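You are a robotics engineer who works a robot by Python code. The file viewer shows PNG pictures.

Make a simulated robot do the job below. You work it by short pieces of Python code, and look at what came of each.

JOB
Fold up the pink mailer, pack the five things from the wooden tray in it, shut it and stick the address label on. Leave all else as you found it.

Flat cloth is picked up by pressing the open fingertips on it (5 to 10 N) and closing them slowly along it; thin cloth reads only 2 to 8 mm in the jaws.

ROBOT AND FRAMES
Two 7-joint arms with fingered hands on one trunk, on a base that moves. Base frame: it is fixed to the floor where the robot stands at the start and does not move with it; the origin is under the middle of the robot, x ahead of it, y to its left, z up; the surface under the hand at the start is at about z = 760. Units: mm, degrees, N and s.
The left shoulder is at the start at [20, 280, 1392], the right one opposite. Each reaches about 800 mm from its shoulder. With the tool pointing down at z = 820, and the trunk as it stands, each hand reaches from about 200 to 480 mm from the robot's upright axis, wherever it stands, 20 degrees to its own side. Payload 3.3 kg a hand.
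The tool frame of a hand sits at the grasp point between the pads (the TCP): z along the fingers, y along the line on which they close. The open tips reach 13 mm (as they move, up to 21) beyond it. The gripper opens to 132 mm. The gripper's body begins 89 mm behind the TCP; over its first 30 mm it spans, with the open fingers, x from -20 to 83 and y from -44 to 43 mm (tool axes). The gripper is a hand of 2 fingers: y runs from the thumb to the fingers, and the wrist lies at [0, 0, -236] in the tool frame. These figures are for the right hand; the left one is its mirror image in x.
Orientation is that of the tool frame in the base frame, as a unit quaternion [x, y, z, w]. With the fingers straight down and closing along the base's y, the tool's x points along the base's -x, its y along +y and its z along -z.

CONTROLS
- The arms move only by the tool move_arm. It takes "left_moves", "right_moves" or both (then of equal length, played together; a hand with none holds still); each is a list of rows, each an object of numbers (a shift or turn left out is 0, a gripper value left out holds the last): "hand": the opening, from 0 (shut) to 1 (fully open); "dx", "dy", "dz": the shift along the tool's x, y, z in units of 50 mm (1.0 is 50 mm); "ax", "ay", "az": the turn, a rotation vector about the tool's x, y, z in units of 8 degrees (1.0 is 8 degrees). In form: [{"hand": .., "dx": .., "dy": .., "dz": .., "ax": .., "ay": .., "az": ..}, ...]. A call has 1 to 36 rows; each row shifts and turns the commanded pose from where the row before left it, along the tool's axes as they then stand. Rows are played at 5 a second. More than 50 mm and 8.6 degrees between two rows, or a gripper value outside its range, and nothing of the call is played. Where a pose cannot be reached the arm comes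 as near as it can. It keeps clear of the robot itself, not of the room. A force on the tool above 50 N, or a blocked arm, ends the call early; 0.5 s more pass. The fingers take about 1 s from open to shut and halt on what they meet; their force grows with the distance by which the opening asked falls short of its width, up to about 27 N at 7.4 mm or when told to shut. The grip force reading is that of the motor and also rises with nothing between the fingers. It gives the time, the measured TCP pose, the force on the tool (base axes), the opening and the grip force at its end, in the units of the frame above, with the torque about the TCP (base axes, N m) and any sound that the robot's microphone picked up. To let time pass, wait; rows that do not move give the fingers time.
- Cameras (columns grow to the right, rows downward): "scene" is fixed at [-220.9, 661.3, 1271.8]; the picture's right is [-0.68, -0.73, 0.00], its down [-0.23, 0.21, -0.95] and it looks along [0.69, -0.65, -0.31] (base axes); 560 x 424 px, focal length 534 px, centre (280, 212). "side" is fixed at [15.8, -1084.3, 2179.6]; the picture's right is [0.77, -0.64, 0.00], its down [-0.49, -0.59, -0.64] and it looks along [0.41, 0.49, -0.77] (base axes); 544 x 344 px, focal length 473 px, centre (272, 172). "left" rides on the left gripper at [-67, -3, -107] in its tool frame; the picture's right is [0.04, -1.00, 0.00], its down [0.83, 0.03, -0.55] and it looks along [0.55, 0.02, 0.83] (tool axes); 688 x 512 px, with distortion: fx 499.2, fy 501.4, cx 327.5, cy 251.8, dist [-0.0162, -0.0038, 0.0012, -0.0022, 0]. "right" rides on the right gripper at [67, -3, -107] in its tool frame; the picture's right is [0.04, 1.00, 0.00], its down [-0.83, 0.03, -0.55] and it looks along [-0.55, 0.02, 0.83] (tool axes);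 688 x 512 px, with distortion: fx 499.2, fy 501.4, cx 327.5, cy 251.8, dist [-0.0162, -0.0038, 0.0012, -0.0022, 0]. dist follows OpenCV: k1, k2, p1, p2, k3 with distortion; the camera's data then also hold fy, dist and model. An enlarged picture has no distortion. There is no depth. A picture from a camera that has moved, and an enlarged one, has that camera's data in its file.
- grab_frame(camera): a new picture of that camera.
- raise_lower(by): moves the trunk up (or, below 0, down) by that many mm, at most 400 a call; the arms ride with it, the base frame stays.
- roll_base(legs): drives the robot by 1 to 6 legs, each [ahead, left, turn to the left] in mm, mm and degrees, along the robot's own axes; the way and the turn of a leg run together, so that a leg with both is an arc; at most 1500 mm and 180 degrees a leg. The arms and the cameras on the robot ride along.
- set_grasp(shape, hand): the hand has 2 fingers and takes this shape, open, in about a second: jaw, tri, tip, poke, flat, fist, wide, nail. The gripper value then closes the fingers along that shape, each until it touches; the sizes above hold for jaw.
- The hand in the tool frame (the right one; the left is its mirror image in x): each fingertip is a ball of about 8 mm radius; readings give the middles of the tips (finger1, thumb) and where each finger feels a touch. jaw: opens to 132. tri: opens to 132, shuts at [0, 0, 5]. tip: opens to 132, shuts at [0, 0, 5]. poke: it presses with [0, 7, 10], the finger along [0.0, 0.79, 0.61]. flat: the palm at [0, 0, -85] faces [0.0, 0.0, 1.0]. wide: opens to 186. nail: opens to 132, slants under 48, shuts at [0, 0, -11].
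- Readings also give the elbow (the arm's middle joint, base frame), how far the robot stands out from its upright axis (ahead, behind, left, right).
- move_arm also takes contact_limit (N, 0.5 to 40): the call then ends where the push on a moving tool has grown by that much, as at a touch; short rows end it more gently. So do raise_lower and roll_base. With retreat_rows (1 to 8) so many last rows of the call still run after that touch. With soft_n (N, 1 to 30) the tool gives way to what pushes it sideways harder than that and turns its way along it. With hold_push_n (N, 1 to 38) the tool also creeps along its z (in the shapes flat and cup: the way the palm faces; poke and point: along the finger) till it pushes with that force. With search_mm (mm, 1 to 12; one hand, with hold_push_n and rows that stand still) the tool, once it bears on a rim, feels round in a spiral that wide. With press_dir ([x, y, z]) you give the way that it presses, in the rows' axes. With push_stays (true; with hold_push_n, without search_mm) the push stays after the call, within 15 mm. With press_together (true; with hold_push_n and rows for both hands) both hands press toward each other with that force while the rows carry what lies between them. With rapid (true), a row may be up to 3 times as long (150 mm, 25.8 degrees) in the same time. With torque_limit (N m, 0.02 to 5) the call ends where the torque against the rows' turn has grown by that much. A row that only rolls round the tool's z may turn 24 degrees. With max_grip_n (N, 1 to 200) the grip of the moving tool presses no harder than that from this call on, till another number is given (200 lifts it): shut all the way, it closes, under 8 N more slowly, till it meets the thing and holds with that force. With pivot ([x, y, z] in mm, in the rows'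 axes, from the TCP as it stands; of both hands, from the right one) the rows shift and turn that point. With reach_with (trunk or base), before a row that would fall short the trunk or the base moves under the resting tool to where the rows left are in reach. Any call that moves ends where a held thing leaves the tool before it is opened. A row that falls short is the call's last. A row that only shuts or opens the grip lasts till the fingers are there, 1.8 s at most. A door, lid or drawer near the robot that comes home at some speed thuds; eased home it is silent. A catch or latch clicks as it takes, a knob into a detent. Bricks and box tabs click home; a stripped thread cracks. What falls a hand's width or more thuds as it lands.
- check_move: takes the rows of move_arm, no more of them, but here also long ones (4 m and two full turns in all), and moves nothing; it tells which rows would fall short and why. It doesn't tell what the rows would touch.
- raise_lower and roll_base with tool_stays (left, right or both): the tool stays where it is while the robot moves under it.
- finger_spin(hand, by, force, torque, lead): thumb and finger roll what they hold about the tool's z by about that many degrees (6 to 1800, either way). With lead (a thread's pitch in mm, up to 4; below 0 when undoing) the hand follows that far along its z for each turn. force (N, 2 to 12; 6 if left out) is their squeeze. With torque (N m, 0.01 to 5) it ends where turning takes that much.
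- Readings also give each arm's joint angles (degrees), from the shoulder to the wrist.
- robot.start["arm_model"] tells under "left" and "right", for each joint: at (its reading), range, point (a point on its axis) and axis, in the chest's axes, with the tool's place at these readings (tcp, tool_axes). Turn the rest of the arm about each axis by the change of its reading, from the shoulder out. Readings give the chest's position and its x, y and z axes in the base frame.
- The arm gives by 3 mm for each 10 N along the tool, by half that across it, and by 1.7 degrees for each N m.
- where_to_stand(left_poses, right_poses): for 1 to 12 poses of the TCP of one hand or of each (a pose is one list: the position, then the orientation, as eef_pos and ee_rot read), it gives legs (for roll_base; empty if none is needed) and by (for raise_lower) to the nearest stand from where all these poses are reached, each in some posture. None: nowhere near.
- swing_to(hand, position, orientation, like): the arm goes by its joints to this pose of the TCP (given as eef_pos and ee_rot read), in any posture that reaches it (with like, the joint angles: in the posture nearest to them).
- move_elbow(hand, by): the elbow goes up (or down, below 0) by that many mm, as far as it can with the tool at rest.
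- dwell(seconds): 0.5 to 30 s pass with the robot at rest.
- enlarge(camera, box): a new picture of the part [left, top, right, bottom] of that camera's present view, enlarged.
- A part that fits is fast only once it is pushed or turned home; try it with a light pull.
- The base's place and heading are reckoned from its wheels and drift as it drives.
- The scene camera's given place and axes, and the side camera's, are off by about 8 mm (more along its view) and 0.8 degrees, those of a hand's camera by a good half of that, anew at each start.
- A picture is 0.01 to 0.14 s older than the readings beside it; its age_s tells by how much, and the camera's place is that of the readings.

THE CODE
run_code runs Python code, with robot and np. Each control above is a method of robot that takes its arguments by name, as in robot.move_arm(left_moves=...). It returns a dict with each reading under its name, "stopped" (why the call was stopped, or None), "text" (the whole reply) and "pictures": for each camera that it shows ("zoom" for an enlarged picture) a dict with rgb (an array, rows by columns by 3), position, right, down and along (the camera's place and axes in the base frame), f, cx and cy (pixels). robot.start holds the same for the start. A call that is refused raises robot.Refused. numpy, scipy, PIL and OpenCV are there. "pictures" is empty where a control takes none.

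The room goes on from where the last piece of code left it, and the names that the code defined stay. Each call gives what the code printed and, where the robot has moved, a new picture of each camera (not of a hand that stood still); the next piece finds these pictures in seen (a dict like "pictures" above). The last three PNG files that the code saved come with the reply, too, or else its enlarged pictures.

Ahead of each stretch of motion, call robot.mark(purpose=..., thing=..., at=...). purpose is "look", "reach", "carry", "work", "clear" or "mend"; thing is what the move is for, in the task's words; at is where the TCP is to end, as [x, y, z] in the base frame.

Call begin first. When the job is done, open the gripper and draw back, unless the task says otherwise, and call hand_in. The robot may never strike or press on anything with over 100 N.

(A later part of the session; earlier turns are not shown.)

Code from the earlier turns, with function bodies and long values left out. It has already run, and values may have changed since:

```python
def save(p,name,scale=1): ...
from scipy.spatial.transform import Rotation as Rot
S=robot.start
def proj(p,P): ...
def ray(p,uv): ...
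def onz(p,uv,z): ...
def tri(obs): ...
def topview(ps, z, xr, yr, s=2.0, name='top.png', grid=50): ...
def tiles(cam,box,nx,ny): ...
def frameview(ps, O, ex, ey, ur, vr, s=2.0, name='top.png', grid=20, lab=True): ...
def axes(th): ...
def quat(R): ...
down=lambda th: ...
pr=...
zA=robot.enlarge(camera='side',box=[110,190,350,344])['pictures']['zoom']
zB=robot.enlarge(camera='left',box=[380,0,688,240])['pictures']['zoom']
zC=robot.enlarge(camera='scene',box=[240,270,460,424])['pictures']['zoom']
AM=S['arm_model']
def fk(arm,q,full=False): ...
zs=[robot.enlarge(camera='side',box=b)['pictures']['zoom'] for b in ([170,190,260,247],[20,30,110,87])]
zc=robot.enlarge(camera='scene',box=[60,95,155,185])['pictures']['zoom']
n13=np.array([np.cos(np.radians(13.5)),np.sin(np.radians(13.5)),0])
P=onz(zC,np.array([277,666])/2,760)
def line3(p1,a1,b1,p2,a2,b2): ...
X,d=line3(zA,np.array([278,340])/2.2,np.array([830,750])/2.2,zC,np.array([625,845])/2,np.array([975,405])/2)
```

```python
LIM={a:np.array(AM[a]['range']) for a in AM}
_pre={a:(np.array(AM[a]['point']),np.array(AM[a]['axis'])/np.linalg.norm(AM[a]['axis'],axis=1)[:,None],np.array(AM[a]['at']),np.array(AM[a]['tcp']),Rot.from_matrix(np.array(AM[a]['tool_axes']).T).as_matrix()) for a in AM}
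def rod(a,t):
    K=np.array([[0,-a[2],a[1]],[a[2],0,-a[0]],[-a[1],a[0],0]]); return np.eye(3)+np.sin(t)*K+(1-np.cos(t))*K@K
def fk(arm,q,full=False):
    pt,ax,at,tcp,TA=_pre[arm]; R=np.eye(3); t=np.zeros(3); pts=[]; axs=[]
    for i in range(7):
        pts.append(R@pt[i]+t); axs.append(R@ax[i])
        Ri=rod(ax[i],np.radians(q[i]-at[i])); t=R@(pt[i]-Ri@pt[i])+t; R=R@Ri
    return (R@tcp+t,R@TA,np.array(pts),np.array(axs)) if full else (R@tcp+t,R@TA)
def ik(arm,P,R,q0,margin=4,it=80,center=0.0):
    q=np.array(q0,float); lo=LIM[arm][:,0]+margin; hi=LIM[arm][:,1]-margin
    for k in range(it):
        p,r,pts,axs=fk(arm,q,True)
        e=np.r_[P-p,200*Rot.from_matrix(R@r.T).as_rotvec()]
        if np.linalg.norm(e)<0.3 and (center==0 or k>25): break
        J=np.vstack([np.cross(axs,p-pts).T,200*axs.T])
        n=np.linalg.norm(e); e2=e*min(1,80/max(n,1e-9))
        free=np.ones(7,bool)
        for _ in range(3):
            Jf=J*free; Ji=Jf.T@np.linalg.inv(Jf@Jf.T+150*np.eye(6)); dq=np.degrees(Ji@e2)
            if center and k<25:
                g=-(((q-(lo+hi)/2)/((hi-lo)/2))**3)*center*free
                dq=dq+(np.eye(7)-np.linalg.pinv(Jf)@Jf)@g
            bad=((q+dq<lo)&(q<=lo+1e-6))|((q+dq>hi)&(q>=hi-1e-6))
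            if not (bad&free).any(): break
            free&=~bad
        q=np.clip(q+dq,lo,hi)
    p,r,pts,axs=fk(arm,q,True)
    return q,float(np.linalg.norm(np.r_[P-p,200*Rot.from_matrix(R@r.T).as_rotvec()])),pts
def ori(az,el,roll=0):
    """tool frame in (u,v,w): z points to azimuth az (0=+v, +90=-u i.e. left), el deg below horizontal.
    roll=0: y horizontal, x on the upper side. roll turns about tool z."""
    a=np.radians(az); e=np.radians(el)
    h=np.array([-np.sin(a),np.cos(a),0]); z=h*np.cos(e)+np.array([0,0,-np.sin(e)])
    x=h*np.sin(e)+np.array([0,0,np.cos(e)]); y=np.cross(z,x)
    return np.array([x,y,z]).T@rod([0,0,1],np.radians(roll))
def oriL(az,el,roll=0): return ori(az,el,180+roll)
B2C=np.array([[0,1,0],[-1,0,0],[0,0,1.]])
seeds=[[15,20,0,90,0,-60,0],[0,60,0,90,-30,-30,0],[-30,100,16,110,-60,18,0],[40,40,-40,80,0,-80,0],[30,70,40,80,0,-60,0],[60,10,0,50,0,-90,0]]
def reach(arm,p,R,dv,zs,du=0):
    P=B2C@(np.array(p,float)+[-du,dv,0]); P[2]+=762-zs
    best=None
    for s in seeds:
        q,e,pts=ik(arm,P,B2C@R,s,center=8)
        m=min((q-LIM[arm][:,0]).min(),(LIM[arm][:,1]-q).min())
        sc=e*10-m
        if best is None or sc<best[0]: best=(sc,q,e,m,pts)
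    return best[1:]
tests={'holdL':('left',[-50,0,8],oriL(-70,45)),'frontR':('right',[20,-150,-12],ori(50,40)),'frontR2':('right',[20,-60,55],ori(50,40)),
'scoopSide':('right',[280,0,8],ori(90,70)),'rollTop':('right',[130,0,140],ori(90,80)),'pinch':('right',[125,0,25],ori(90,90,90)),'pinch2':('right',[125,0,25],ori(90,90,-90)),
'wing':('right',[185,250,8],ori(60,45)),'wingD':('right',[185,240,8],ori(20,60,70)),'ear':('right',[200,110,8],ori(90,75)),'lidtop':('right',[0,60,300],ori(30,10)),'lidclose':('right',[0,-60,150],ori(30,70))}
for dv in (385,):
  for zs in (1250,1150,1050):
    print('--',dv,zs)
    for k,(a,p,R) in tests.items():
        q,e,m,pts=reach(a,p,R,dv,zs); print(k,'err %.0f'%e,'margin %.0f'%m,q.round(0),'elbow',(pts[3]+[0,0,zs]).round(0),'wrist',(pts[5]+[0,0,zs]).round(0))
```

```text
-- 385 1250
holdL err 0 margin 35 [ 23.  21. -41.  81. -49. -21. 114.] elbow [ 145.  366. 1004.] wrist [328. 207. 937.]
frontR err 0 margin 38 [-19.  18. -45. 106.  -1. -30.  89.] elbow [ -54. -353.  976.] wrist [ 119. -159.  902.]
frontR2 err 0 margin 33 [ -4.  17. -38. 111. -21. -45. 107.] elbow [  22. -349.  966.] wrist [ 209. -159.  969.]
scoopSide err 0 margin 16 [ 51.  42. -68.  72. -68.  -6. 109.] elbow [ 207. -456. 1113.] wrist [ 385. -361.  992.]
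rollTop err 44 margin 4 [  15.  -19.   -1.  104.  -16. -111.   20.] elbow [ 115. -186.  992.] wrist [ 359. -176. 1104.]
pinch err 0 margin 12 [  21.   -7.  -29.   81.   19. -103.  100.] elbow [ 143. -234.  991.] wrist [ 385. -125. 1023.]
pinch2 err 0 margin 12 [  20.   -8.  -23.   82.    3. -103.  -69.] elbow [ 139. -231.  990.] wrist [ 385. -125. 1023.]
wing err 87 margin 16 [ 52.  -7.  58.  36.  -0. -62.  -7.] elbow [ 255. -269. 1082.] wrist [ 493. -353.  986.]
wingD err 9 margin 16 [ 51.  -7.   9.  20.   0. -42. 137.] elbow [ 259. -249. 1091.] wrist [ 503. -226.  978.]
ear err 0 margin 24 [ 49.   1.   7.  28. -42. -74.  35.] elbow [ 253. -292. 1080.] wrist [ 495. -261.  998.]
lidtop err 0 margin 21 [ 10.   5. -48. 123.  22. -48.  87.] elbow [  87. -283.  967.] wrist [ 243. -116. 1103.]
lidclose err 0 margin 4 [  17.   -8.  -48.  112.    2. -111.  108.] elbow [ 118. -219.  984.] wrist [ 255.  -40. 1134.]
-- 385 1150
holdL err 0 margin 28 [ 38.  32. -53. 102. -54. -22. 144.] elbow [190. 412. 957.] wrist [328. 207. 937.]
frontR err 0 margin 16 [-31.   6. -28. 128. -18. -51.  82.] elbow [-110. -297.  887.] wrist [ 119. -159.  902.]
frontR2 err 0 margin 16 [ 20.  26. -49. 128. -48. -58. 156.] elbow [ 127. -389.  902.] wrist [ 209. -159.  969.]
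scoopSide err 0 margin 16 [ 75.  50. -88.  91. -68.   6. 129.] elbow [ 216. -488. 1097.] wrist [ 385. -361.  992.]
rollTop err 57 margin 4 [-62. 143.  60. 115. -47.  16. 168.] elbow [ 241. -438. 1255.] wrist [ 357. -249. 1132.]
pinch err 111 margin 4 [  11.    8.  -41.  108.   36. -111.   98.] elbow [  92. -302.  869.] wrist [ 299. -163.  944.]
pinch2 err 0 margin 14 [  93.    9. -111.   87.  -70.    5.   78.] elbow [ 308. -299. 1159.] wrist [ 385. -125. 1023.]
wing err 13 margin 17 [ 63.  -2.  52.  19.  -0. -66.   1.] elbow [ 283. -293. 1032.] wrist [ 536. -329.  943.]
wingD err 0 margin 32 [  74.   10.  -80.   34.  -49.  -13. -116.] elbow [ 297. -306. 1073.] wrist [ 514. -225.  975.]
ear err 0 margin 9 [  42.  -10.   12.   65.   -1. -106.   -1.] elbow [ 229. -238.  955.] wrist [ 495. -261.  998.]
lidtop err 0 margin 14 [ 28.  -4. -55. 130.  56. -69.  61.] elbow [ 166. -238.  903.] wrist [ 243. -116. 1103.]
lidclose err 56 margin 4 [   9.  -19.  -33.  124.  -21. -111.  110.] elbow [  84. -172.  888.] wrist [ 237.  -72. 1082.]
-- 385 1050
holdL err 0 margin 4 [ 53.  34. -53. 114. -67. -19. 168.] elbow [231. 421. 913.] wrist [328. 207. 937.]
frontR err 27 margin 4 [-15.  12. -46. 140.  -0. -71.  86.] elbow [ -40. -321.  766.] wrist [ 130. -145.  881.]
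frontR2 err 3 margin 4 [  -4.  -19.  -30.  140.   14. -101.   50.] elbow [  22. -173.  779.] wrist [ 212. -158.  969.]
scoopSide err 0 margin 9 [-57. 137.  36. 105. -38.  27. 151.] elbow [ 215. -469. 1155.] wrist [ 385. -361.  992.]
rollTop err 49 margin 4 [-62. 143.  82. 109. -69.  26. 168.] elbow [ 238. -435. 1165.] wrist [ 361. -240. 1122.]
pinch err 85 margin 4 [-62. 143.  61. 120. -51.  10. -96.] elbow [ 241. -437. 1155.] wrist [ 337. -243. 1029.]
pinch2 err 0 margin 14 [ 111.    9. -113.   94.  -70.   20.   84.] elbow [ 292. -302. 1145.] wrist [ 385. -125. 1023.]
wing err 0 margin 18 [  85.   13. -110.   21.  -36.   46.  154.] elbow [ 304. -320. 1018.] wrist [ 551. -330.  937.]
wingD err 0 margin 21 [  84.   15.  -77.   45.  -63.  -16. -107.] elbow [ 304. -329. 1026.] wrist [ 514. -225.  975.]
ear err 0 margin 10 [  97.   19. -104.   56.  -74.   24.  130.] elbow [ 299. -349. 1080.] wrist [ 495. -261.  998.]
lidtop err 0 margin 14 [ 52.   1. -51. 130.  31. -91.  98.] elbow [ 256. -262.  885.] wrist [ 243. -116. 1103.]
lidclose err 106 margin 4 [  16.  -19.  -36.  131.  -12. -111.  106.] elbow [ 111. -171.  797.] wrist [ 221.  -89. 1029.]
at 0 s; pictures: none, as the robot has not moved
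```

```python
lib=r'''
def _rx(t):
    c,s=np.cos(t),np.sin(t);o=np.zeros_like(t);l=o+1
    return np.stack([np.stack([l,o,o],-1),np.stack([o,c,-s],-1),np.stack([o,s,c],-1)],-2)
def _ry(t):
    c,s=np.cos(t),np.sin(t);o=np.zeros_like(t);l=o+1
    return np.stack([np.stack([c,o,s],-1),np.stack([o,l,o],-1),np.stack([-s,o,c],-1)],-2)
def _rz(t):
    c,s=np.cos(t),np.sin(t);o=np.zeros_like(t);l=o+1
    return np.stack([np.stack([c,-s,o],-1),np.stack([s,c,o],-1),np.stack([o,o,l],-1)],-2)
T0=np.array([[0,1,0],[1,0,0],[0,0,-1.]])
def allik(arm,P,R,step=4):
    """P,R in chest frame. returns q (n,7), elbow(n,3), margin(n)"""
    P=np.array(P,float); R=np.array(R,float)
    if arm=='right':
        M=np.diag([1,-1,1.]); P=M@P; R=M@R@np.diag([-1,1,1.]); Sh=np.array([16,281.8,0.6])
    else: Sh=np.array([16,278.6,1.3])
    R7=R@T0.T; W=P-236.5*R[:,2]
    q7=np.radians(np.arange(-172,172.1,step)); q6=np.radians(np.arange(-115,115.1,2.5))
    def ev(q7,q6):
        R5=R7@_rz(-q7)@_ry(q6)
        J5=W+R5@np.array([-1,0,70.5])
        d=np.einsum('...ji,...j->...i',R5,Sh-J5)
        q5=np.arctan(d[...,1]/d[...,2])
        R4=R5@_rx(-q5)
        E=J5+R4@np.array([28,0,198.5])
        return np.linalg.norm(E-Sh,axis=-1)-292.4,q5,R4,E
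    A,B=np.meshgrid(q7,q6,indexing='ij'); f,q5,_,_=ev(A,B)
    i,j=np.where((f[:,:-1]*f[:,1:]<0)&(abs(q5[:,:-1]-q5[:,1:])<1))
    if len(i)==0: return np.zeros((0,7)),np.zeros((0,3)),np.zeros(0)
    a=q7[i]; b=q6[j]+(q6[1]-q6[0])*f[i,j]/(f[i,j]-f[i,j+1])
    f,q5,R4,E=ev(a,b)
    d=np.einsum('nji,nj->ni',R4,Sh-E)
    q4=np.arctan2(d[:,0],d[:,2])-np.arctan2(-29,291)
    R3=R4@_ry(q4)
    e=Rot.from_matrix(R3).as_euler('YXZ')
    out=[];Es=[]
    for e1,e2,e3 in ((e[:,0],e[:,1],e[:,2]),(e[:,0]+np.pi,np.pi-e[:,1],e[:,2]+np.pi)):
        q=np.degrees(np.stack([-e1,e2,e3,q4,q5,b,a],1)); q[:,:3]=(q[:,:3]+180)%360-180
        out.append(q);Es.append(E)
    q=np.vstack(out);E=np.vstack(Es); m=np.minimum(q-LIM[arm][:,0],LIM[arm][:,1]-q).min(1)
    if arm=='right': E=E*[1,-1,1]
    k=m>0
    return q[k],E[k],m[k]
'''
exec(lib)
for a in ('left','right'):
    P,R=fk(a,S[a+'_joint angles']); q,E,m=allik(a,P,R,2)
    k=np.abs(q-S[a+'_joint angles']).max(1).argmin(); print(q[k].round(1),S[a+'_joint angles'],len(q))
def show(arm,p,R,dv,zs,du=0):
    P=B2C@(np.array(p,float)+[-du,dv,0]); P[2]+=762-zs
    q,E,m=allik(arm,P,B2C@R)
    k=(q[:,1]<100)&(abs(E[:,1])>230)
    if not k.any(): return 'none (%d other)'%len(q)
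    q,E,m=q[k],E[k],m[k]; i=m.argmax()
    return 'm%2.0f n%3d %s elb %s'%(m[i],len(q),q[i].round(0).astype(int),(E[i]+[0,0,zs]).round(0).astype(int))
tests={'holdL':('left',[-50,0,8],oriL(-70,45)),'frontR':('right',[20,-150,-12],ori(50,40)),'frontR2':('right',[20,-60,55],ori(50,40)),
'scoopSide':('right',[280,0,8],ori(90,70)),'rollTop':('right',[130,0,140],ori(0,55)),'pinch':('right',[125,0,25],ori(0,60)),
'ears':('right',[170,0,40],ori(90,70)),'ears2':('right',[100,0,40],ori(90,70)),
'wing':('right',[185,250,8],ori(60,45)),'wingD':('right',[185,240,8],ori(0,55)),'ear':('right',[200,110,8],ori(90,75)),'ear2':('right',[200,110,8],ori(0,90)),'lidtop':('right',[0,60,300],ori(30,10)),'lidclose':('right',[0,-60,150],ori(30,55))}
for dv in (375,):
  for zs in (1330,1270,1210):
    print('--',dv,zs)
    for k,(a,p,R) in tests.items(): print(k.ljust(10),show(a,p,R,dv,zs))
```

```text
[ -31.3  123.9   14.8  110.9  -59.9   19.  -140. ] [-32.3, 123.1, 16.5, 111.0, -61.1, 18.5, -140.0] 19
[  15.3   -0.4    7.5   98.6   -5.5 -113.5  -92. ] [15.2, 0.0, 6.9, 98.8, -4.4, -113.8, -92.6] 30
-- 375 1330
holdL      m45 n 31 [ 35  22 -80  64 -21   0 124] elb [ 182  363 1106]
frontR     m46 n 25 [  8  23 -89  82  24 -17 116] elb [  54 -370 1054]
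frontR2    m50 n 26 [ 15  27 -75  94   5 -28 120] elb [  93 -387 1069]
scoopSide  m43 n 77 [  59   36 -104   60  -41   11  116] elb [ 228 -428 1193]
rollTop    m29 n 35 [ 28  25 -80 112  31 -86 140] elb [ 152 -378 1090]
pinch      m38 n 43 [  53   15 -108   85  -34  -59 -132] elb [ 239 -333 1149]
ears       m40 n 33 [  63   27 -105   72  -43    0  132] elb [ 255 -390 1202]
ears2      m36 n 30 [  62   17 -102   67  -46   -3  136] elb [ 266 -340 1190]
wing       none (0 other)
wingD      none (0 other)
ear        none (0 other)
ear2       none (0 other)
lidtop     m33 n 13 [ 29  21 -84 111  47 -36 108] elb [ 155 -357 1084]
lidclose   m33 n 47 [ 17  10 -77 111  39 -79 100] elb [ 109 -305 1054]
-- 375 1270
holdL      m48 n 26 [ 32  28 -65  81 -33 -12 124] elb [ 168  391 1048]
frontR     m44 n 21 [ 15  29 -98 100  30 -30 116] elb [  81 -397 1010]
frontR2    m36 n 22 [ -8  15 -36 108 -19 -41 100] elb [   1 -338  984]
scoopSide  m39 n 52 [  68   43 -108   77  -44    8  124] elb [ 229 -459 1177]
rollTop    m18 n 13 [ 22  22 -58 122  -1 -97 152] elb [ 134 -366 1017]
pinch      m38 n 50 [ 15  16 -63 100  31 -77 124] elb [ 101 -337  996]
ears       m32 n 18 [  71   32 -104   85  -49   -1  140] elb [ 261 -413 1180]
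ears2      m28 n 13 [ 68  22 -99  80 -53  -6 144] elb [ 275 -362 1162]
wing       none (0 other)
wingD      none (0 other)
ear        m24 n 31 [ 47   2   4  26 -42 -69  36] elb [ 250 -294 1095]
ear2       m22 n 19 [ 51  -1 -17  25 -40 -70 140] elb [ 259 -270 1108]
lidtop     m24 n 10 [ 39  20 -88 120  55 -49 104] elb [ 193 -355 1050]
lidclose   m23 n 17 [ 18   9 -64 121   0 -92 128] elb [ 120 -303  998]
-- 375 1210
holdL      m40 n 19 [ 32  31 -58  94 -44 -19 132] elb [169 406 998]
frontR     m29 n 17 [  27   30 -112  115   41  -43  116] elb [ 128 -406  971]
frontR2    m24 n 20 [-11   6 -23 120 -36 -54 104] elb [ -15 -300  920]
scoopSide  m33 n 18 [  81   47 -114   89  -46    9  132] elb [ 229 -477 1164]
rollTop    m 6 n  8 [  19   13  -45  129   -8 -109  144] elb [ 130 -325  945]
pinch      m26 n 27 [ 18  19 -58 112   6 -89 144] elb [ 120 -353  947]
ears       m24 n  8 [  81   35 -105   95  -53    1  148] elb [ 265 -427 1162]
ears2      m20 n  8 [ 75  24 -96  90 -60  -5 152] elb [ 283 -376 1137]
wing       none (0 other)
wingD      m28 n 35 [  74    5 -115   41  -34  -15 -140] elb [ 294 -283 1119]
ear        m29 n 67 [  80   14 -114   45  -55   23  128] elb [ 298 -326 1147]
ear2       m23 n 37 [  82    1 -124   37  -61   21 -136] elb [ 302 -261 1152]
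lidtop     m17 n 21 [ 107    1 -119  127  -63  -83  -84] elb [ 299 -264 1281]
lidclose   m10 n  6 [  21    4  -61  127    5 -105  120] elb [ 134 -274  943]
at 0 s; pictures: none, as the robot has not moved
```

```python
lib2=r'''
ST=dict(S); CMD={}; PICS=[]
def meas(arm): return np.array(ST[arm+'_eef_pos'],float),Rot.from_quat(ST[arm+'_ee_rot']).as_matrix()
def upd(r,reset=(),quiet=False):
    ST.update({k:v for k,v in r.items() if k not in('pictures',)})
    for a in reset: CMD[a]=meas(a)
    if not quiet:
        if r.get('stopped'): print('STOPPED:',r['stopped'])
        extra=[l for l in r['text'].split('\n') if not any(l.startswith(k) for k in ('time','left_','right_','trunk travel','robot x','stands out','chest'))]
        if extra: print('|'.join(extra))
    return r
def rep(arms=('left','right')):
    for a in arms:
        P,R=meas(a); p=BX.T@(P-BO)
        print(a,'t',ST['time'],'box',p.round(1),'cmd-meas',(BX.T@(CMD[a][0]-P)).round(1),'ang %.1f'%np.degrees(Rot.from_matrix(CMD[a][1].T@R).magnitude()),'F',(BX.T@np.array(ST[a+'_contact_force'])).round(1),'w',ST[a+'_width'],'g',ST[a+'_grasp_force'],'q',np.round(ST[a+'_joint angles']).astype(int))
def setbox(o,th):
    global BO,BX,BTH
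    BO=np.array(o,float); BTH=th; e1,e2=axes(th); BX=np.array([e1,e2,[0,0,1]]).T
def W(p,R=None):
    P=BO+BX@np.array(p,float); return P if R is None else (P,BX@R)
def toB(P,R=None):
    p=BX.T@(np.array(P,float)-BO); return p if R is None else (p,BX.T@R)
def cur(arm): return toB(*CMD[arm])
def rows_from(start,poses):
    rows=[];P0,R0=start
    for P,R,h in poses:
        d=R0.T@(P-P0)/50; a=np.degrees(Rot.from_matrix(R0.T@R).as_rotvec())/8
        row=dict(dx=float(d[0]),dy=float(d[1]),dz=float(d[2]),ax=float(a[0]),ay=float(a[1]),az=float(a[2]))
        if h is not None: row['hand']=float(np.clip(h,0,1))
        rows.append(row);P0,R0=P,R
    return rows
from scipy.interpolate import PchipInterpolator
def path(arm,vias,step=40,astep=7.5,n=None,ease=True,start=None,h0=None,lin=False):
    """vias: list of (p,R,hand) in the box frame (None = keep). Returns per-row poses in the box frame."""
    p0,R0=start if start is not None else cur(arm)
    if h0 is None: h0=HAND[arm]
    ps=[np.array(p0,float)];Rs=[R0];hs=[h0]
    for v in vias:
        v=list(v)+[None]*(3-len(v))
        ps.append(ps[-1] if v[0] is None else np.array(v[0],float));Rs.append(Rs[-1] if v[1] is None else v[1]);hs.append(hs[-1] if v[2] is None else v[2])
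    rv=[Rot.from_matrix(Rs[i].T@Rs[i+1]).as_rotvec() for i in range(len(vias))]
    L=np.array([max(np.linalg.norm(ps[i+1]-ps[i])/step,np.degrees(np.linalg.norm(rv[i]))/astep,abs(hs[i+1]-hs[i])/0.2,1e-3) for i in range(len(vias))])
    s=np.r_[0,np.cumsum(L)]
    f=(lambda t:np.array([np.interp(t,s,np.array(ps)[:,k]) for k in range(3)])) if (lin or len(vias)==1) else PchipInterpolator(s,np.array(ps))
    N=n or int(np.ceil(s[-1]*1.0+(1.2 if ease and s[-1]>2 else 0)))
    while True:
        w=np.ones(N)
        if ease and N>=4: w[0]=0.6;w[-1]=0.45
        ts=np.cumsum(w)/w.sum()*s[-1]; out=[]
        for t in ts:
            i=min(np.searchsorted(s,t-1e-9)-1,len(vias)-1); i=max(i,0); a=(t-s[i])/L[i]
            out.append((np.array(f(min(t,s[-1]))),Rs[i]@Rot.from_rotvec(rv[i]*a).as_matrix(),hs[i]+(hs[i+1]-hs[i])*a))
        pp=[(ps[0],Rs[0])]+[(o[0],o[1]) for o in out]
        ok=all(np.linalg.norm(pp[k+1][0]-pp[k][0])<49.5 and np.degrees(Rot.from_matrix(pp[k][1].T@pp[k+1][1]).magnitude())<8.5 for k in range(N))
        if ok: return out
        if n: raise ValueError('too few rows')
        N+=1
HAND={'left':1.0,'right':1.0}
def mkrows(arm,poses):
    rows=rows_from(CMD[arm],[W(p,R)+(h,) for p,R,h in poses])
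    if all(h is None or abs(h-HAND[arm])<1e-9 for _,_,h in poses):
        for r in rows: r.pop('hand',None)
    return rows
def chk(left=None,right=None):
    kw={}
    if left: kw['left_moves']=mkrows('left',left)
    if right: kw['right_moves']=mkrows('right',right)
    for k,v in kw.items(): print(k,len(v),robot.check_move(**{k:v})['text'])
def play(left=None,right=None,quiet=False,**kw):
    d={a:list(p) for a,p in (('left',left),('right',right)) if p}
    n=max(len(p) for p in d.values())
    for a in d: d[a]+= [d[a][-1]]*(n-len(d[a]))
    r=robot.move_arm(**{a+'_moves':mkrows(a,p) for a,p in d.items()},**kw)
    special=bool(r.get('stopped')) or any(k in kw for k in('hold_push_n','soft_n','reach_with'))
    upd(r,quiet=quiet)
    for a,p in d.items():
        CMD[a]=meas(a) if special else W(p[-1][0],p[-1][1])
        if p[-1][2] is not None: HAND[a]=p[-1][2]
    return r
def still(arm,n=2,h=None):
    p,R=cur(arm); return [(p,R,HAND[arm] if h is None else h)]*n
def mark(purpose,thing,p): robot.mark(purpose=purpose,thing=thing,at=[float(round(x,1)) for x in W(p)])
def bestq(arm,p,R,near=None,wt=0.15):
    C=np.array(ST['chest axes']).T; P,Rw=W(p,R)
    q,E,m=allik(arm,C.T@(P-ST['chest position']),C.T@Rw)
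    k=(q[:,1]<100)&(abs(E[:,1])>230)
    if not k.any(): return None
    q,E,m=q[k],E[k],m[k]
    i=(m-(0 if near is None else wt*np.abs(q-near).max(1))).argmax()
    return q[i].round(0),round(m[i]),toB(C@E[i]+ST['chest position']).round(0)
def swing(arm,p,R,like=None):
    P,Rw=W(p,R); kw={} if like is None else dict(like=[float(x) for x in like])
    r=robot.swing_to(hand=arm,position=[float(x) for x in P],orientation=[float(x) for x in quat(Rw)],**kw)
    return upd(r,reset=[arm])
'''
exec(lib2)
setbox([511,-413,762],17.3)
for a in('left','right'): CMD[a]=meas(a)
def leg_to(x,y,th):
    x0,y0,t0=ST['robot x, y, heading']; dt=np.radians(th-t0); d=np.array([x-x0,y-y0])
    a=-(np.radians(t0)+dt/2); d=np.array([[np.cos(a),-np.sin(a)],[np.sin(a),np.cos(a)]])@d
    if abs(dt)>1e-6: d=d*(dt/2)/np.sin(dt/2)
    return [float(d[0]),float(d[1]),float(th-t0)]
leg=leg_to(144,-501,13.5); print(leg)
robot.mark(purpose='reach',thing='pink mailer',at=[587,-712,832])
r=upd(robot.roll_base(legs=[leg]),reset=['left','right']); print(r['robot x, y, heading'],r['stands out'])
PICS.append(r['pictures'])
r=upd(robot.raise_lower(by=-120),reset=['left','right']); print(r['chest position'],r['chest axes']); rep()
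```

```text
[86.39127657804312, -515.477077781045, 13.6]
[152.2, -506.2, 14.4] [422.0, 284.0, 596.0, 394.0]
[155.5, -500.8, 1273.6] [[0.9687, 0.2478, -0.0126], [-0.2479, 0.9688, -0.0011], [0.012, 0.0042, 0.9999]]
left t 5.5 box [-474.8  -28.5  249.5] cmd-meas [0. 0. 0.] ang 0.0 F [ 0.4  0.1 -0.1] w 131.8 g 0.2 q [ -29  132    4  113  -47   21 -136]
right t 5.5 box [308.5  -4.5  82. ] cmd-meas [0. 0. 0.] ang 0.0 F [-0.3 -0.3 -0.3] w 131.6 g 0.0 q [  16   -3   12   98  -15 -114  -87]
at 6 s; pictures: scene, right, left, side
```

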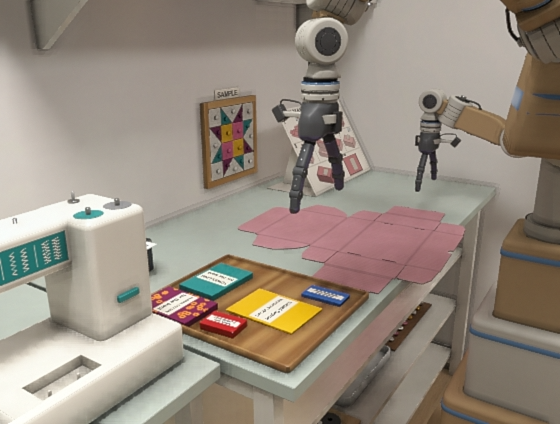

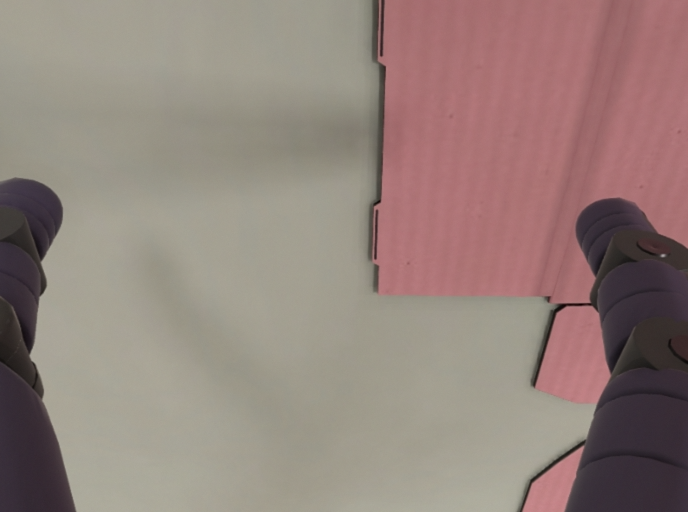

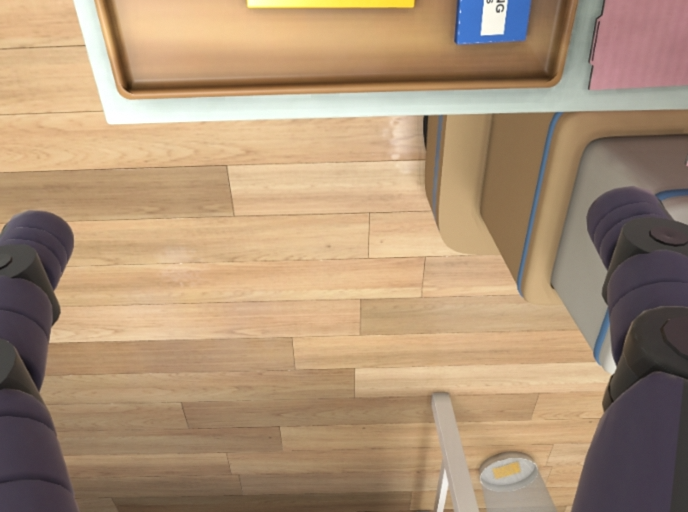

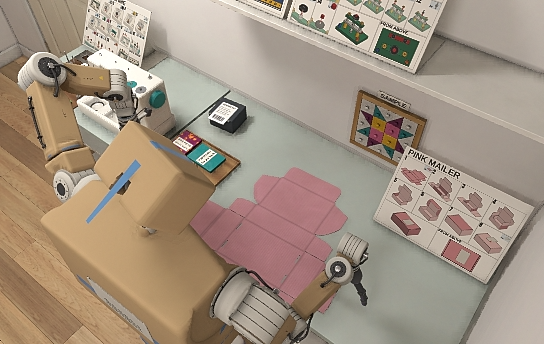

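```python
PICS.append({k:seen[k] for k in('left','right')})
zl1=tiles('left',[80,0,688,130],4,1); zr1=tiles('right',[350,0,688,420],2,3)
print(toB(ST['chest position']))
RL=oriL(-88,48)
for p in ([-120,10,120],[-50,10,8]): print(bestq('left',p,RL))
RR=ori(55,30)
for p in ([110,-195,60],[60,-160,-35],[60,-110,65],[60,-60,60]): print(bestq('right',p,RR))
pr=path('right',[([230,-110,120],ori(110,62),0.4),([110,-195,60],RR,0.0)])
chk(right=pr)
```

```text
Traceback (most recent call last):
  File "code15", line 3, in <module>
    zl1=tiles('left',[80,0,688,130],4,1); zr1=tiles('right',[350,0,688,420],2,3)
  File "code4", line 56, in tiles
    out.append(robot.enlarge(camera=cam,box=b)['pictures']['zoom'])
               ~~~~~~~~~~~~~^^^^^^^^^^^^^^^^^^
Refused: 691 is not a number from 0 to 688
at 6 s; pictures: 068_zoom.png, 069_zoom.png, 070_zoom.png
```

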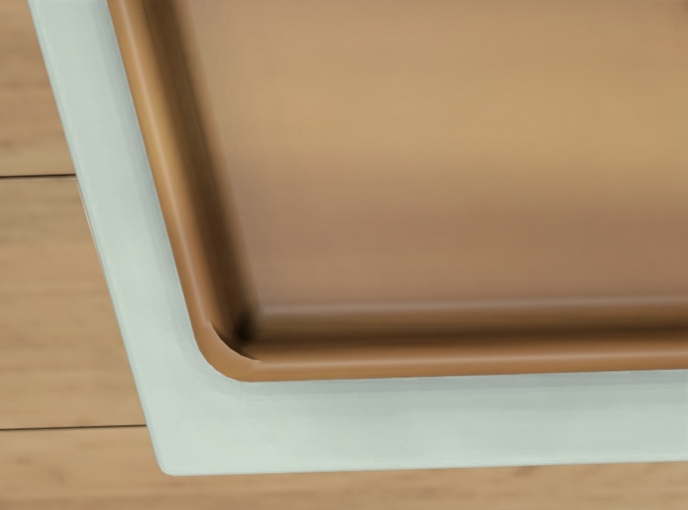

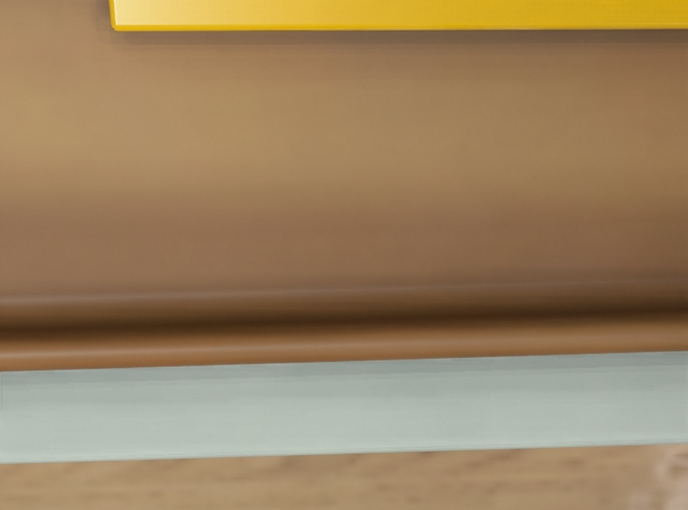

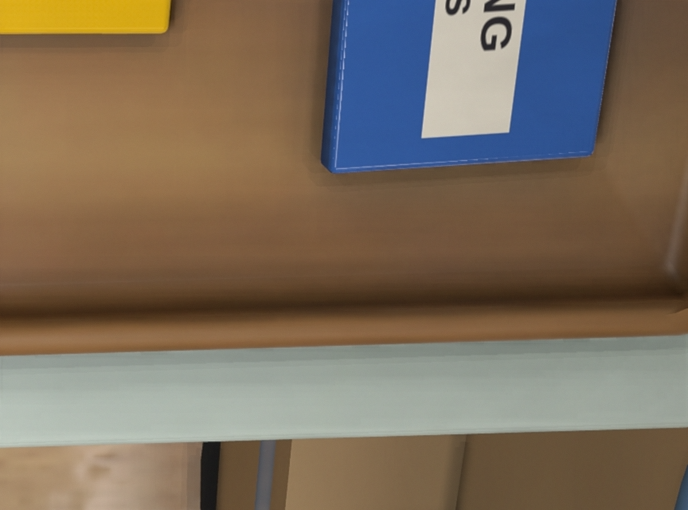

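```python
SZ={'scene':(560,424),'side':(544,344),'left':(688,512),'right':(688,512)}
def zoom(cam,b):
    w,h=SZ[cam]; b=[max(0,b[0]),max(0,b[1]),min(w,b[2]),min(h,b[3])]
    return robot.enlarge(camera=cam,box=[int(round(x)) for x in b])['pictures']['zoom']
def tiles(cam,box,nx,ny):
    w=(box[2]-box[0])/nx; h=(box[3]-box[1])/ny
    return [zoom(cam,[box[0]+i*w-3,box[1]+j*h-3,box[0]+(i+1)*w+3,box[1]+(j+1)*h+3]) for i in range(nx) for j in range(ny)]
SHOT=[]
def shot(cam):
    p=robot.grab_frame(camera=cam)['pictures'][cam]
    if cam in('left','right'): p['tcp']=meas(cam)
    p['cam']=cam; p['t']=ST['time']; SHOT.append(p); return p
for c in('left','right','scene','side'): shot(c)
ST1=dict(ST)
sc1=zoom('scene',[270,130,460,230]); sd1=zoom('side',[320,250,410,320])
print(toB(ST['chest position']))
RL=oriL(-88,48)
for p in ([-120,10,120],[-50,10,8]): print(bestq('left',p,RL))
RR=ori(55,30)
for p in ([110,-195,60],[60,-160,-35],[60,-110,65],[60,-60,60]): print(bestq('right',p,RR))
pr=path('right',[([230,-110,120],ori(110,62),0.4),([110,-195,60],RR,0.0)])
chk(right=pr)
save(sc1,'a.png',2)
```

```text
[ -21.88876954 -365.52697817  511.6       ]
(array([ 56.,  43., -75.,  96., -50.,   2., 136.]), 34, array([-468., -133.,  386.]))
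(array([ 48.,  24., -83.,  70., -38.,   3., 124.]), 46, array([-382., -124.,  328.]))
(array([  21.,   55., -113.,  117.,   37.,   -7.,  112.]), 27, array([ 487., -322.,  332.]))
(array([  5.,  37., -84.,  88.,  19.,   2., 112.]), 56, array([ 412., -351.,  263.]))
(array([-24.,  14., -10., 111., -44., -20.,  92.]), 33, array([ 320., -458.,  242.]))
(array([-11.,  21., -22., 104., -37., -18., 100.]), 40, array([ 353., -398.,  237.]))
right_moves 20 right hand would fall short: row 1, 2, 3, 4, 5, 6, 7, 8, 9, 10, 11, 12, 13, 14 (row 1: joint 6 at its end (1 is at the shoulder); short by 4.0 mm and 2.0 degrees; another posture of the arm reaches the last pose; with reach_with the robot looks for a place from which the rows are in reach)
right fingertips at the last pose, as now bent (base frame): [[428.0, -595.0, 819.0], [287.0, -550.0, 819.0]]
at 6 s; pictures: scene, side, a.png
```

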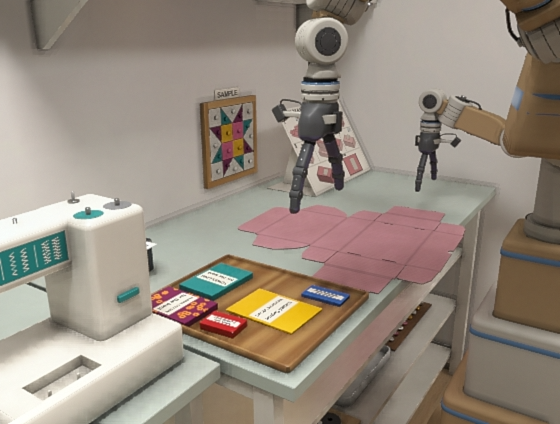

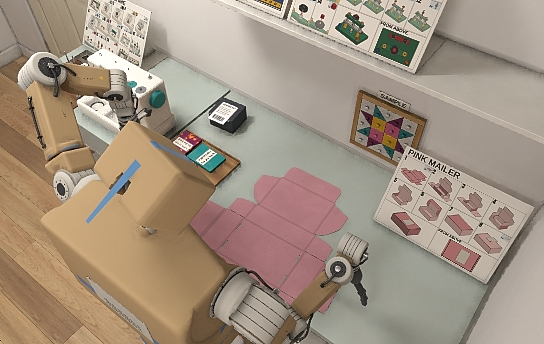

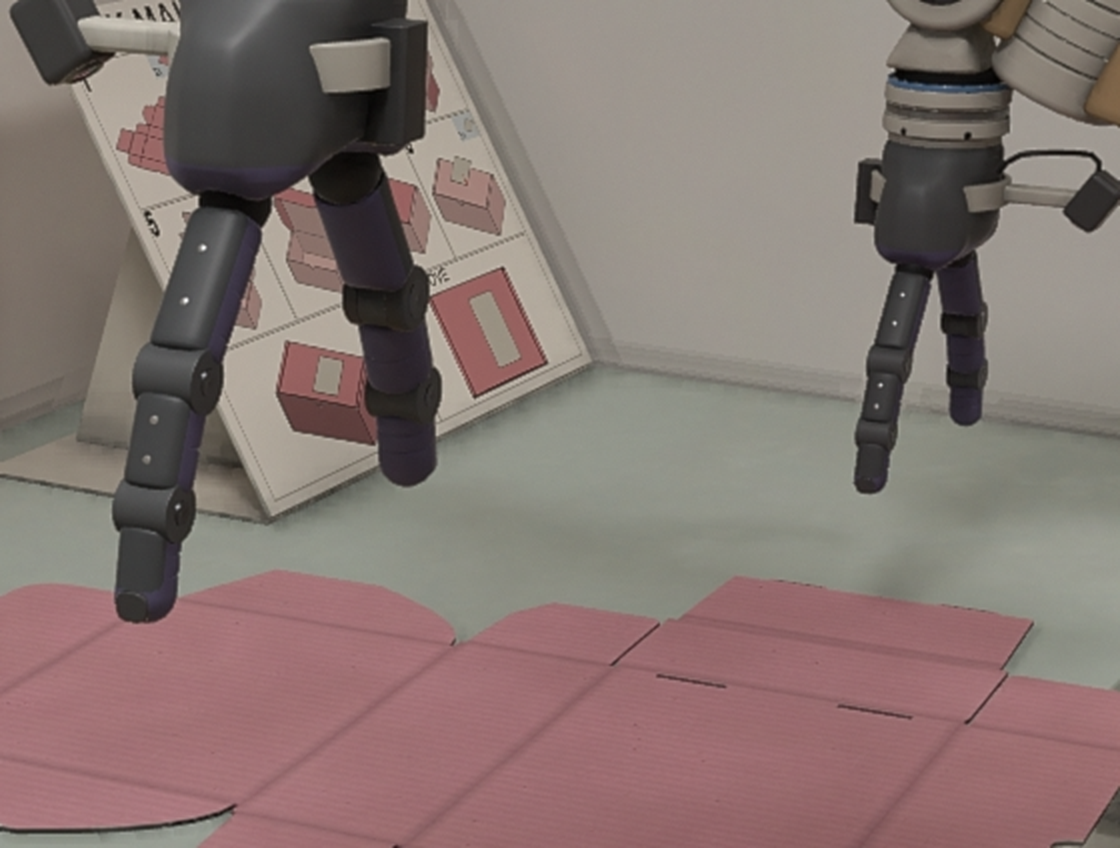

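```python
def fkB(arm,q):
    C=np.array(ST['chest axes']).T; P,R,pts,_=fk(arm,q,True)
    p,Rb=toB(C@P+ST['chest position'],C@R)
    return p,Rb,np.array([toB(C@x+ST['chest position']) for x in pts])
def simswing(arm,q1,n=8):
    q0=np.array(ST[arm+'_joint angles'])
    for t in np.linspace(0,1,n+1):
        p,R,pts=fkB(arm,q0+(q1-q0)*t)
        print(p.round(0),'lowest tip %.0f'%min((p+R@[0,s*75,5])[2]-8 for s in(1,-1)),'elbow',pts[3].round(0))
qR=bestq('right',[120,-165,95],RR); print(qR); simswing('right',qR[0])
qL=bestq('left',[-110,10,120],RL); print(qL); simswing('left',qL[0])
```

```text
(array([-37.,  14.,   8., 123., -59., -14.,  96.]), 21, array([ 329., -516.,  272.]))
[309.  -8.  83.] lowest tip 70 elbow [ 257. -259.  239.]
[324.  -0.  61.] lowest tip 48 elbow [ 266. -292.  229.]
[326.   4.  48.] lowest tip 26 elbow [ 275. -325.  223.]
[314.   2.  40.] lowest tip 4 elbow [ 283. -360.  221.]
[289.  -8.  38.] lowest tip -12 elbow [ 292. -394.  223.]
[252. -29.  41.] lowest tip -17 elbow [ 301. -427.  229.]
[207. -63.  51.] lowest tip -5 elbow [ 309. -459.  240.]
[ 160. -110.   68.] lowest tip 30 elbow [ 318. -489.  254.]
[ 114. -168.   96.] lowest tip 86 elbow [ 327. -517.  272.]
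(array([ 54.,  42., -73.,  96., -51.,   1., 136.]), 33, array([-461., -131.,  379.]))
[-473.  -31.  252.] lowest tip 239 elbow [-509. -205.  669.]
[-506.  -38.  239.] lowest tip 217 elbow [-548. -249.  640.]
[-512.  -46.  210.] lowest tip 184 elbow [-574. -281.  596.]
[-488.  -46.  172.] lowest tip 159 elbow [-588. -296.  542.]
[-437.  -36.  136.] lowest tip 100 elbow [-587. -291.  486.]
[-364.  -20.  111.] lowest tip 57 elbow [-573. -267.  436.]
[-280.   -3.  102.] lowest tip 48 elbow [-547. -229.  398.]
[-193.    8.  106.] lowest tip 70 elbow [-510. -182.  379.]
[-115.   10.  118.] lowest tip 106 elbow [-464. -133.  379.]
at 6 s; pictures: none, as the robot has not moved
```

```python
pr=path('right',[([280,-20,95],ori(55,70,-105),0.7),([215,-95,100],ori(55,45,-55),0.2),([120,-175,75],RR,0.0)],astep=8.2)
chk(right=pr)
qL=bestq('left',[-105,10,150],RL); print(qL)
mark('reach','pink mailer',[-105,10,150])
swing('left',[-105,10,150],RL,like=qL[0]); rep()
pL1=shot('left')
```

```text
right_moves 19 right hand would fall short: row 6, 7, 8, 9, 10, 11, 12, 13, 14, 15, 16, 17, 18, 19 (row 6: the arm would meet the robot's body; short by 8.0 mm and 5.0 degrees; another posture of the arm reaches the last pose; with reach_with the robot looks for a place from which the rows are in reach)
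right fingertips at the last pose, as now bent (base frame): [[450.0, -599.0, 835.0], [309.0, -553.0, 834.0]]
(array([ 64.,  43., -81., 101., -48.,   3., 144.]), 28, array([-467., -118.,  411.]))
left t 10.8 box [-104.5    9.9  151. ] cmd-meas [0. 0. 0.] ang 0.0 F [ 0.1  0.3 -0.5] w 131.8 g 0.1 q [ 61  43 -76 102 -51   1 144]
right t 10.8 box [309.3  -6.1  80.4] cmd-meas [-0.8  1.6  1.6] ang 0.1 F [ 0.2 -1.2  0.6] w 131.6 g 0.1 q [  16   -3   12   99  -15 -114  -87]
at 11 s; pictures: scene, left, side
```

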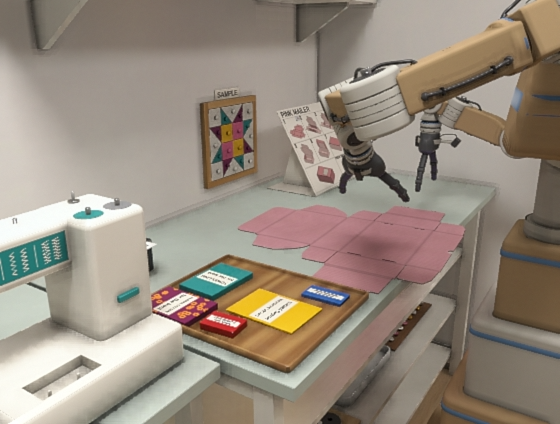

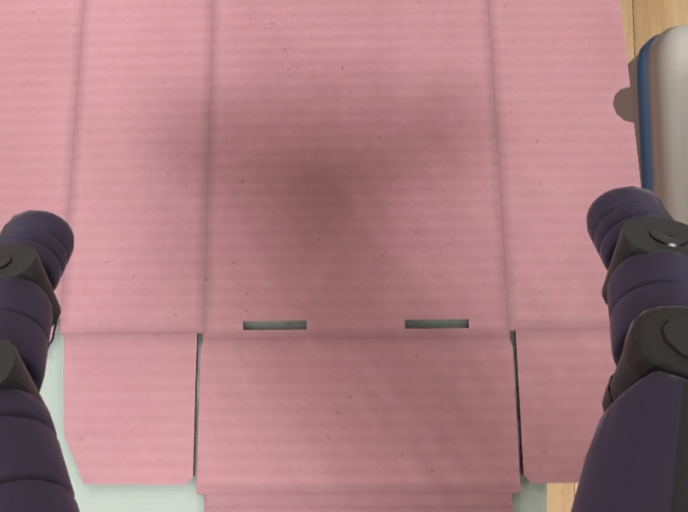

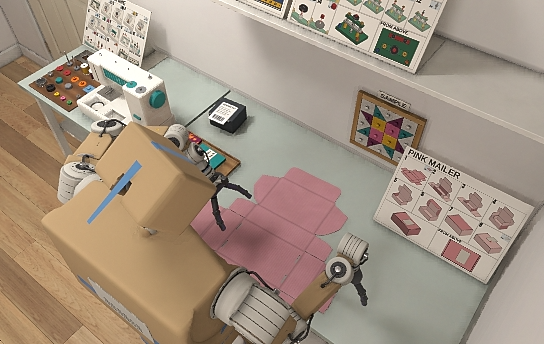

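```python
def cands(arm,p,R):
    C=np.array(ST['chest axes']).T; P,Rw=W(p,R)
    q,E,m=allik(arm,C.T@(P-ST['chest position']),C.T@Rw)
    return q,np.array([toB(C@e+ST['chest position']) for e in E]).reshape(-1,3),m
def lowest(arm,q1):
    q0=np.array(ST[arm+'_joint angles']); lo=1e9
    for t in np.linspace(0,1,21):
        p,R,pts=fkB(arm,q0+(q1-q0)*t); lo=min(lo,min((p+R@[0,s*75,5])[2]-8 for s in(1,-1)))
    return round(lo)
for p,R in (([150,-130,120],ori(55,38)),([130,-165,95],RR)):
    q,E,m=cands('right',p,R)
    for i in range(0,len(q),2): print(q[i].round(0),E[i].round(0),round(m[i]),lowest('right',q[i]))
    print()
frameview(pL1,BO,BX[:,0],BX[:,1],(-260,100),(-200,220),2.2,'a.png')
```

```text
[-24.  18.  13. 131. -75. -24. 120.] [ 352. -459.  248.] 9 35
[ 26.  70. -89. 133.   6. -21. 128.] [ 525. -321.  393.] 11 68

[-35.   8.  17. 123. -70. -14.  96.] [ 303. -512.  260.] 14 -18
[-36.  41. -15. 125. -27.  -8. 104.] [ 439. -484.  311.] 19 -7
[ -4.  63. -69. 125.  12.  -8. 112.] [ 507. -380.  352.] 19 30
[  51.   53. -147.  124.   52.  -11.  120.] [ 489. -245.  370.] 0 58
at 11 s; pictures: a.png
```

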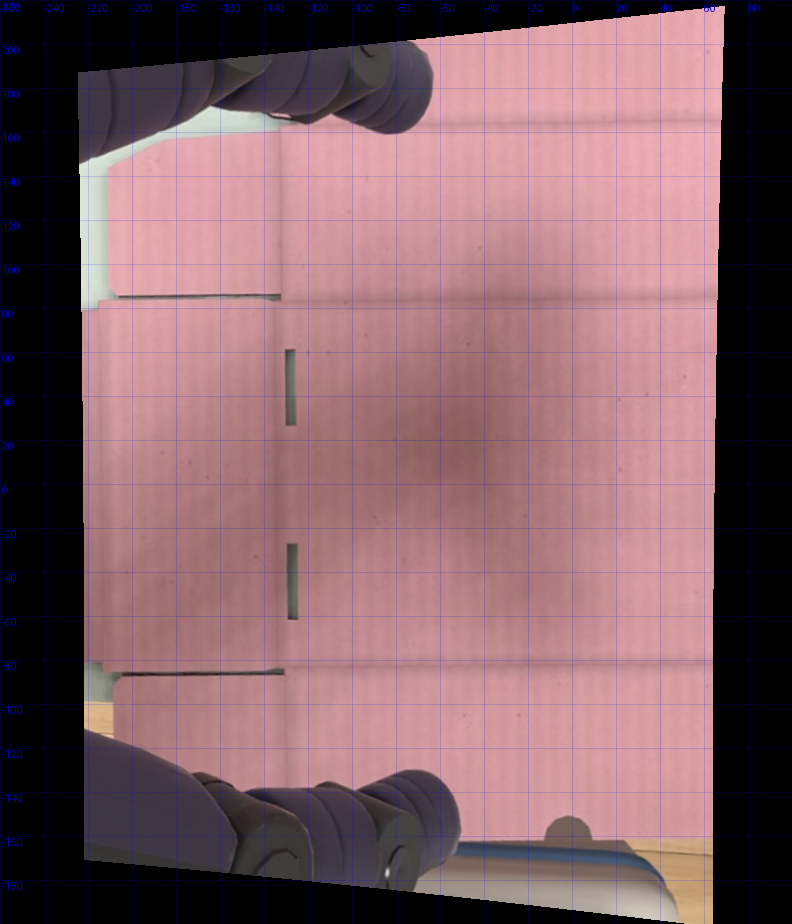

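```python
mark('reach','pink mailer front wall',[135,-165,95])
swing('right',[135,-165,95],RR,like=[22,65,-105,125,30,-9,115]); rep()
pR1=shot('right')
frameview(pR1,BO,BX[:,0],BX[:,1],(-40,320),(-260,120),2.2,'a.png')
mark('reach','pink mailer floor panel',[-45,12,11])
RH=oriL(-90,48)
play(left=path('left',[([-62,12,70],RH,0.55),([-45,12,28],RH,0.4)])); rep(['left'])
pL2=shot('left')
r=play(left=path('left',[([-45,12,2],None,None)],step=5,ease=False),contact_limit=5); rep(['left']); print(r['left_fingertips'])
```

```text
left t 15.1 box [-104.5    8.6  150.3] cmd-meas [0.  1.4 0.7] ang 0.0 F [-0.4  1.1 -0.5] w 131.8 g 0.0 q [ 61  43 -76 102 -51   1 144]
right t 15.1 box [ 135.  -165.1   95.5] cmd-meas [0. 0. 0.] ang 0.0 F [-0.4 -0.2  0.6] w 131.7 g 0.0 q [  20   65 -101  125   26   -8  114]
left joints allow a turn about the tool's z of: [340.0, -100.0]
left t 17.3 box [-45.3  13.4  26.7] cmd-meas [ 0.3 -1.4  1.3] ang 0.2 F [0.6 0.1 0.5] w 51.9 g 0.2 q [ 52  25 -84  73 -39   3 127]
STOPPED: stopped in row 5 (left hand): the force on the tool changed by as much as was asked; the commanded pose now lies on the row's line, as far along as the tool got
left joints allow a turn about the tool's z of: [340.0, -110.0]|stopped in row 5 (left hand): the force on the tool changed by as much as was asked; the commanded pose now lies on the row's line, as far along as the tool got
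left t 18.8 box [-44.3  13.3  13.9] cmd-meas [0. 0. 0.] ang 0.0 F [-0.9 -0.   1.3] w 52.4 g 0.0 q [ 51  24 -85  70 -38   4 125]
[[0.0, 33.9, 5.0], [0.1, -35.2, 4.1]]
at 19 s; pictures: scene, right, left, side, a.png
```

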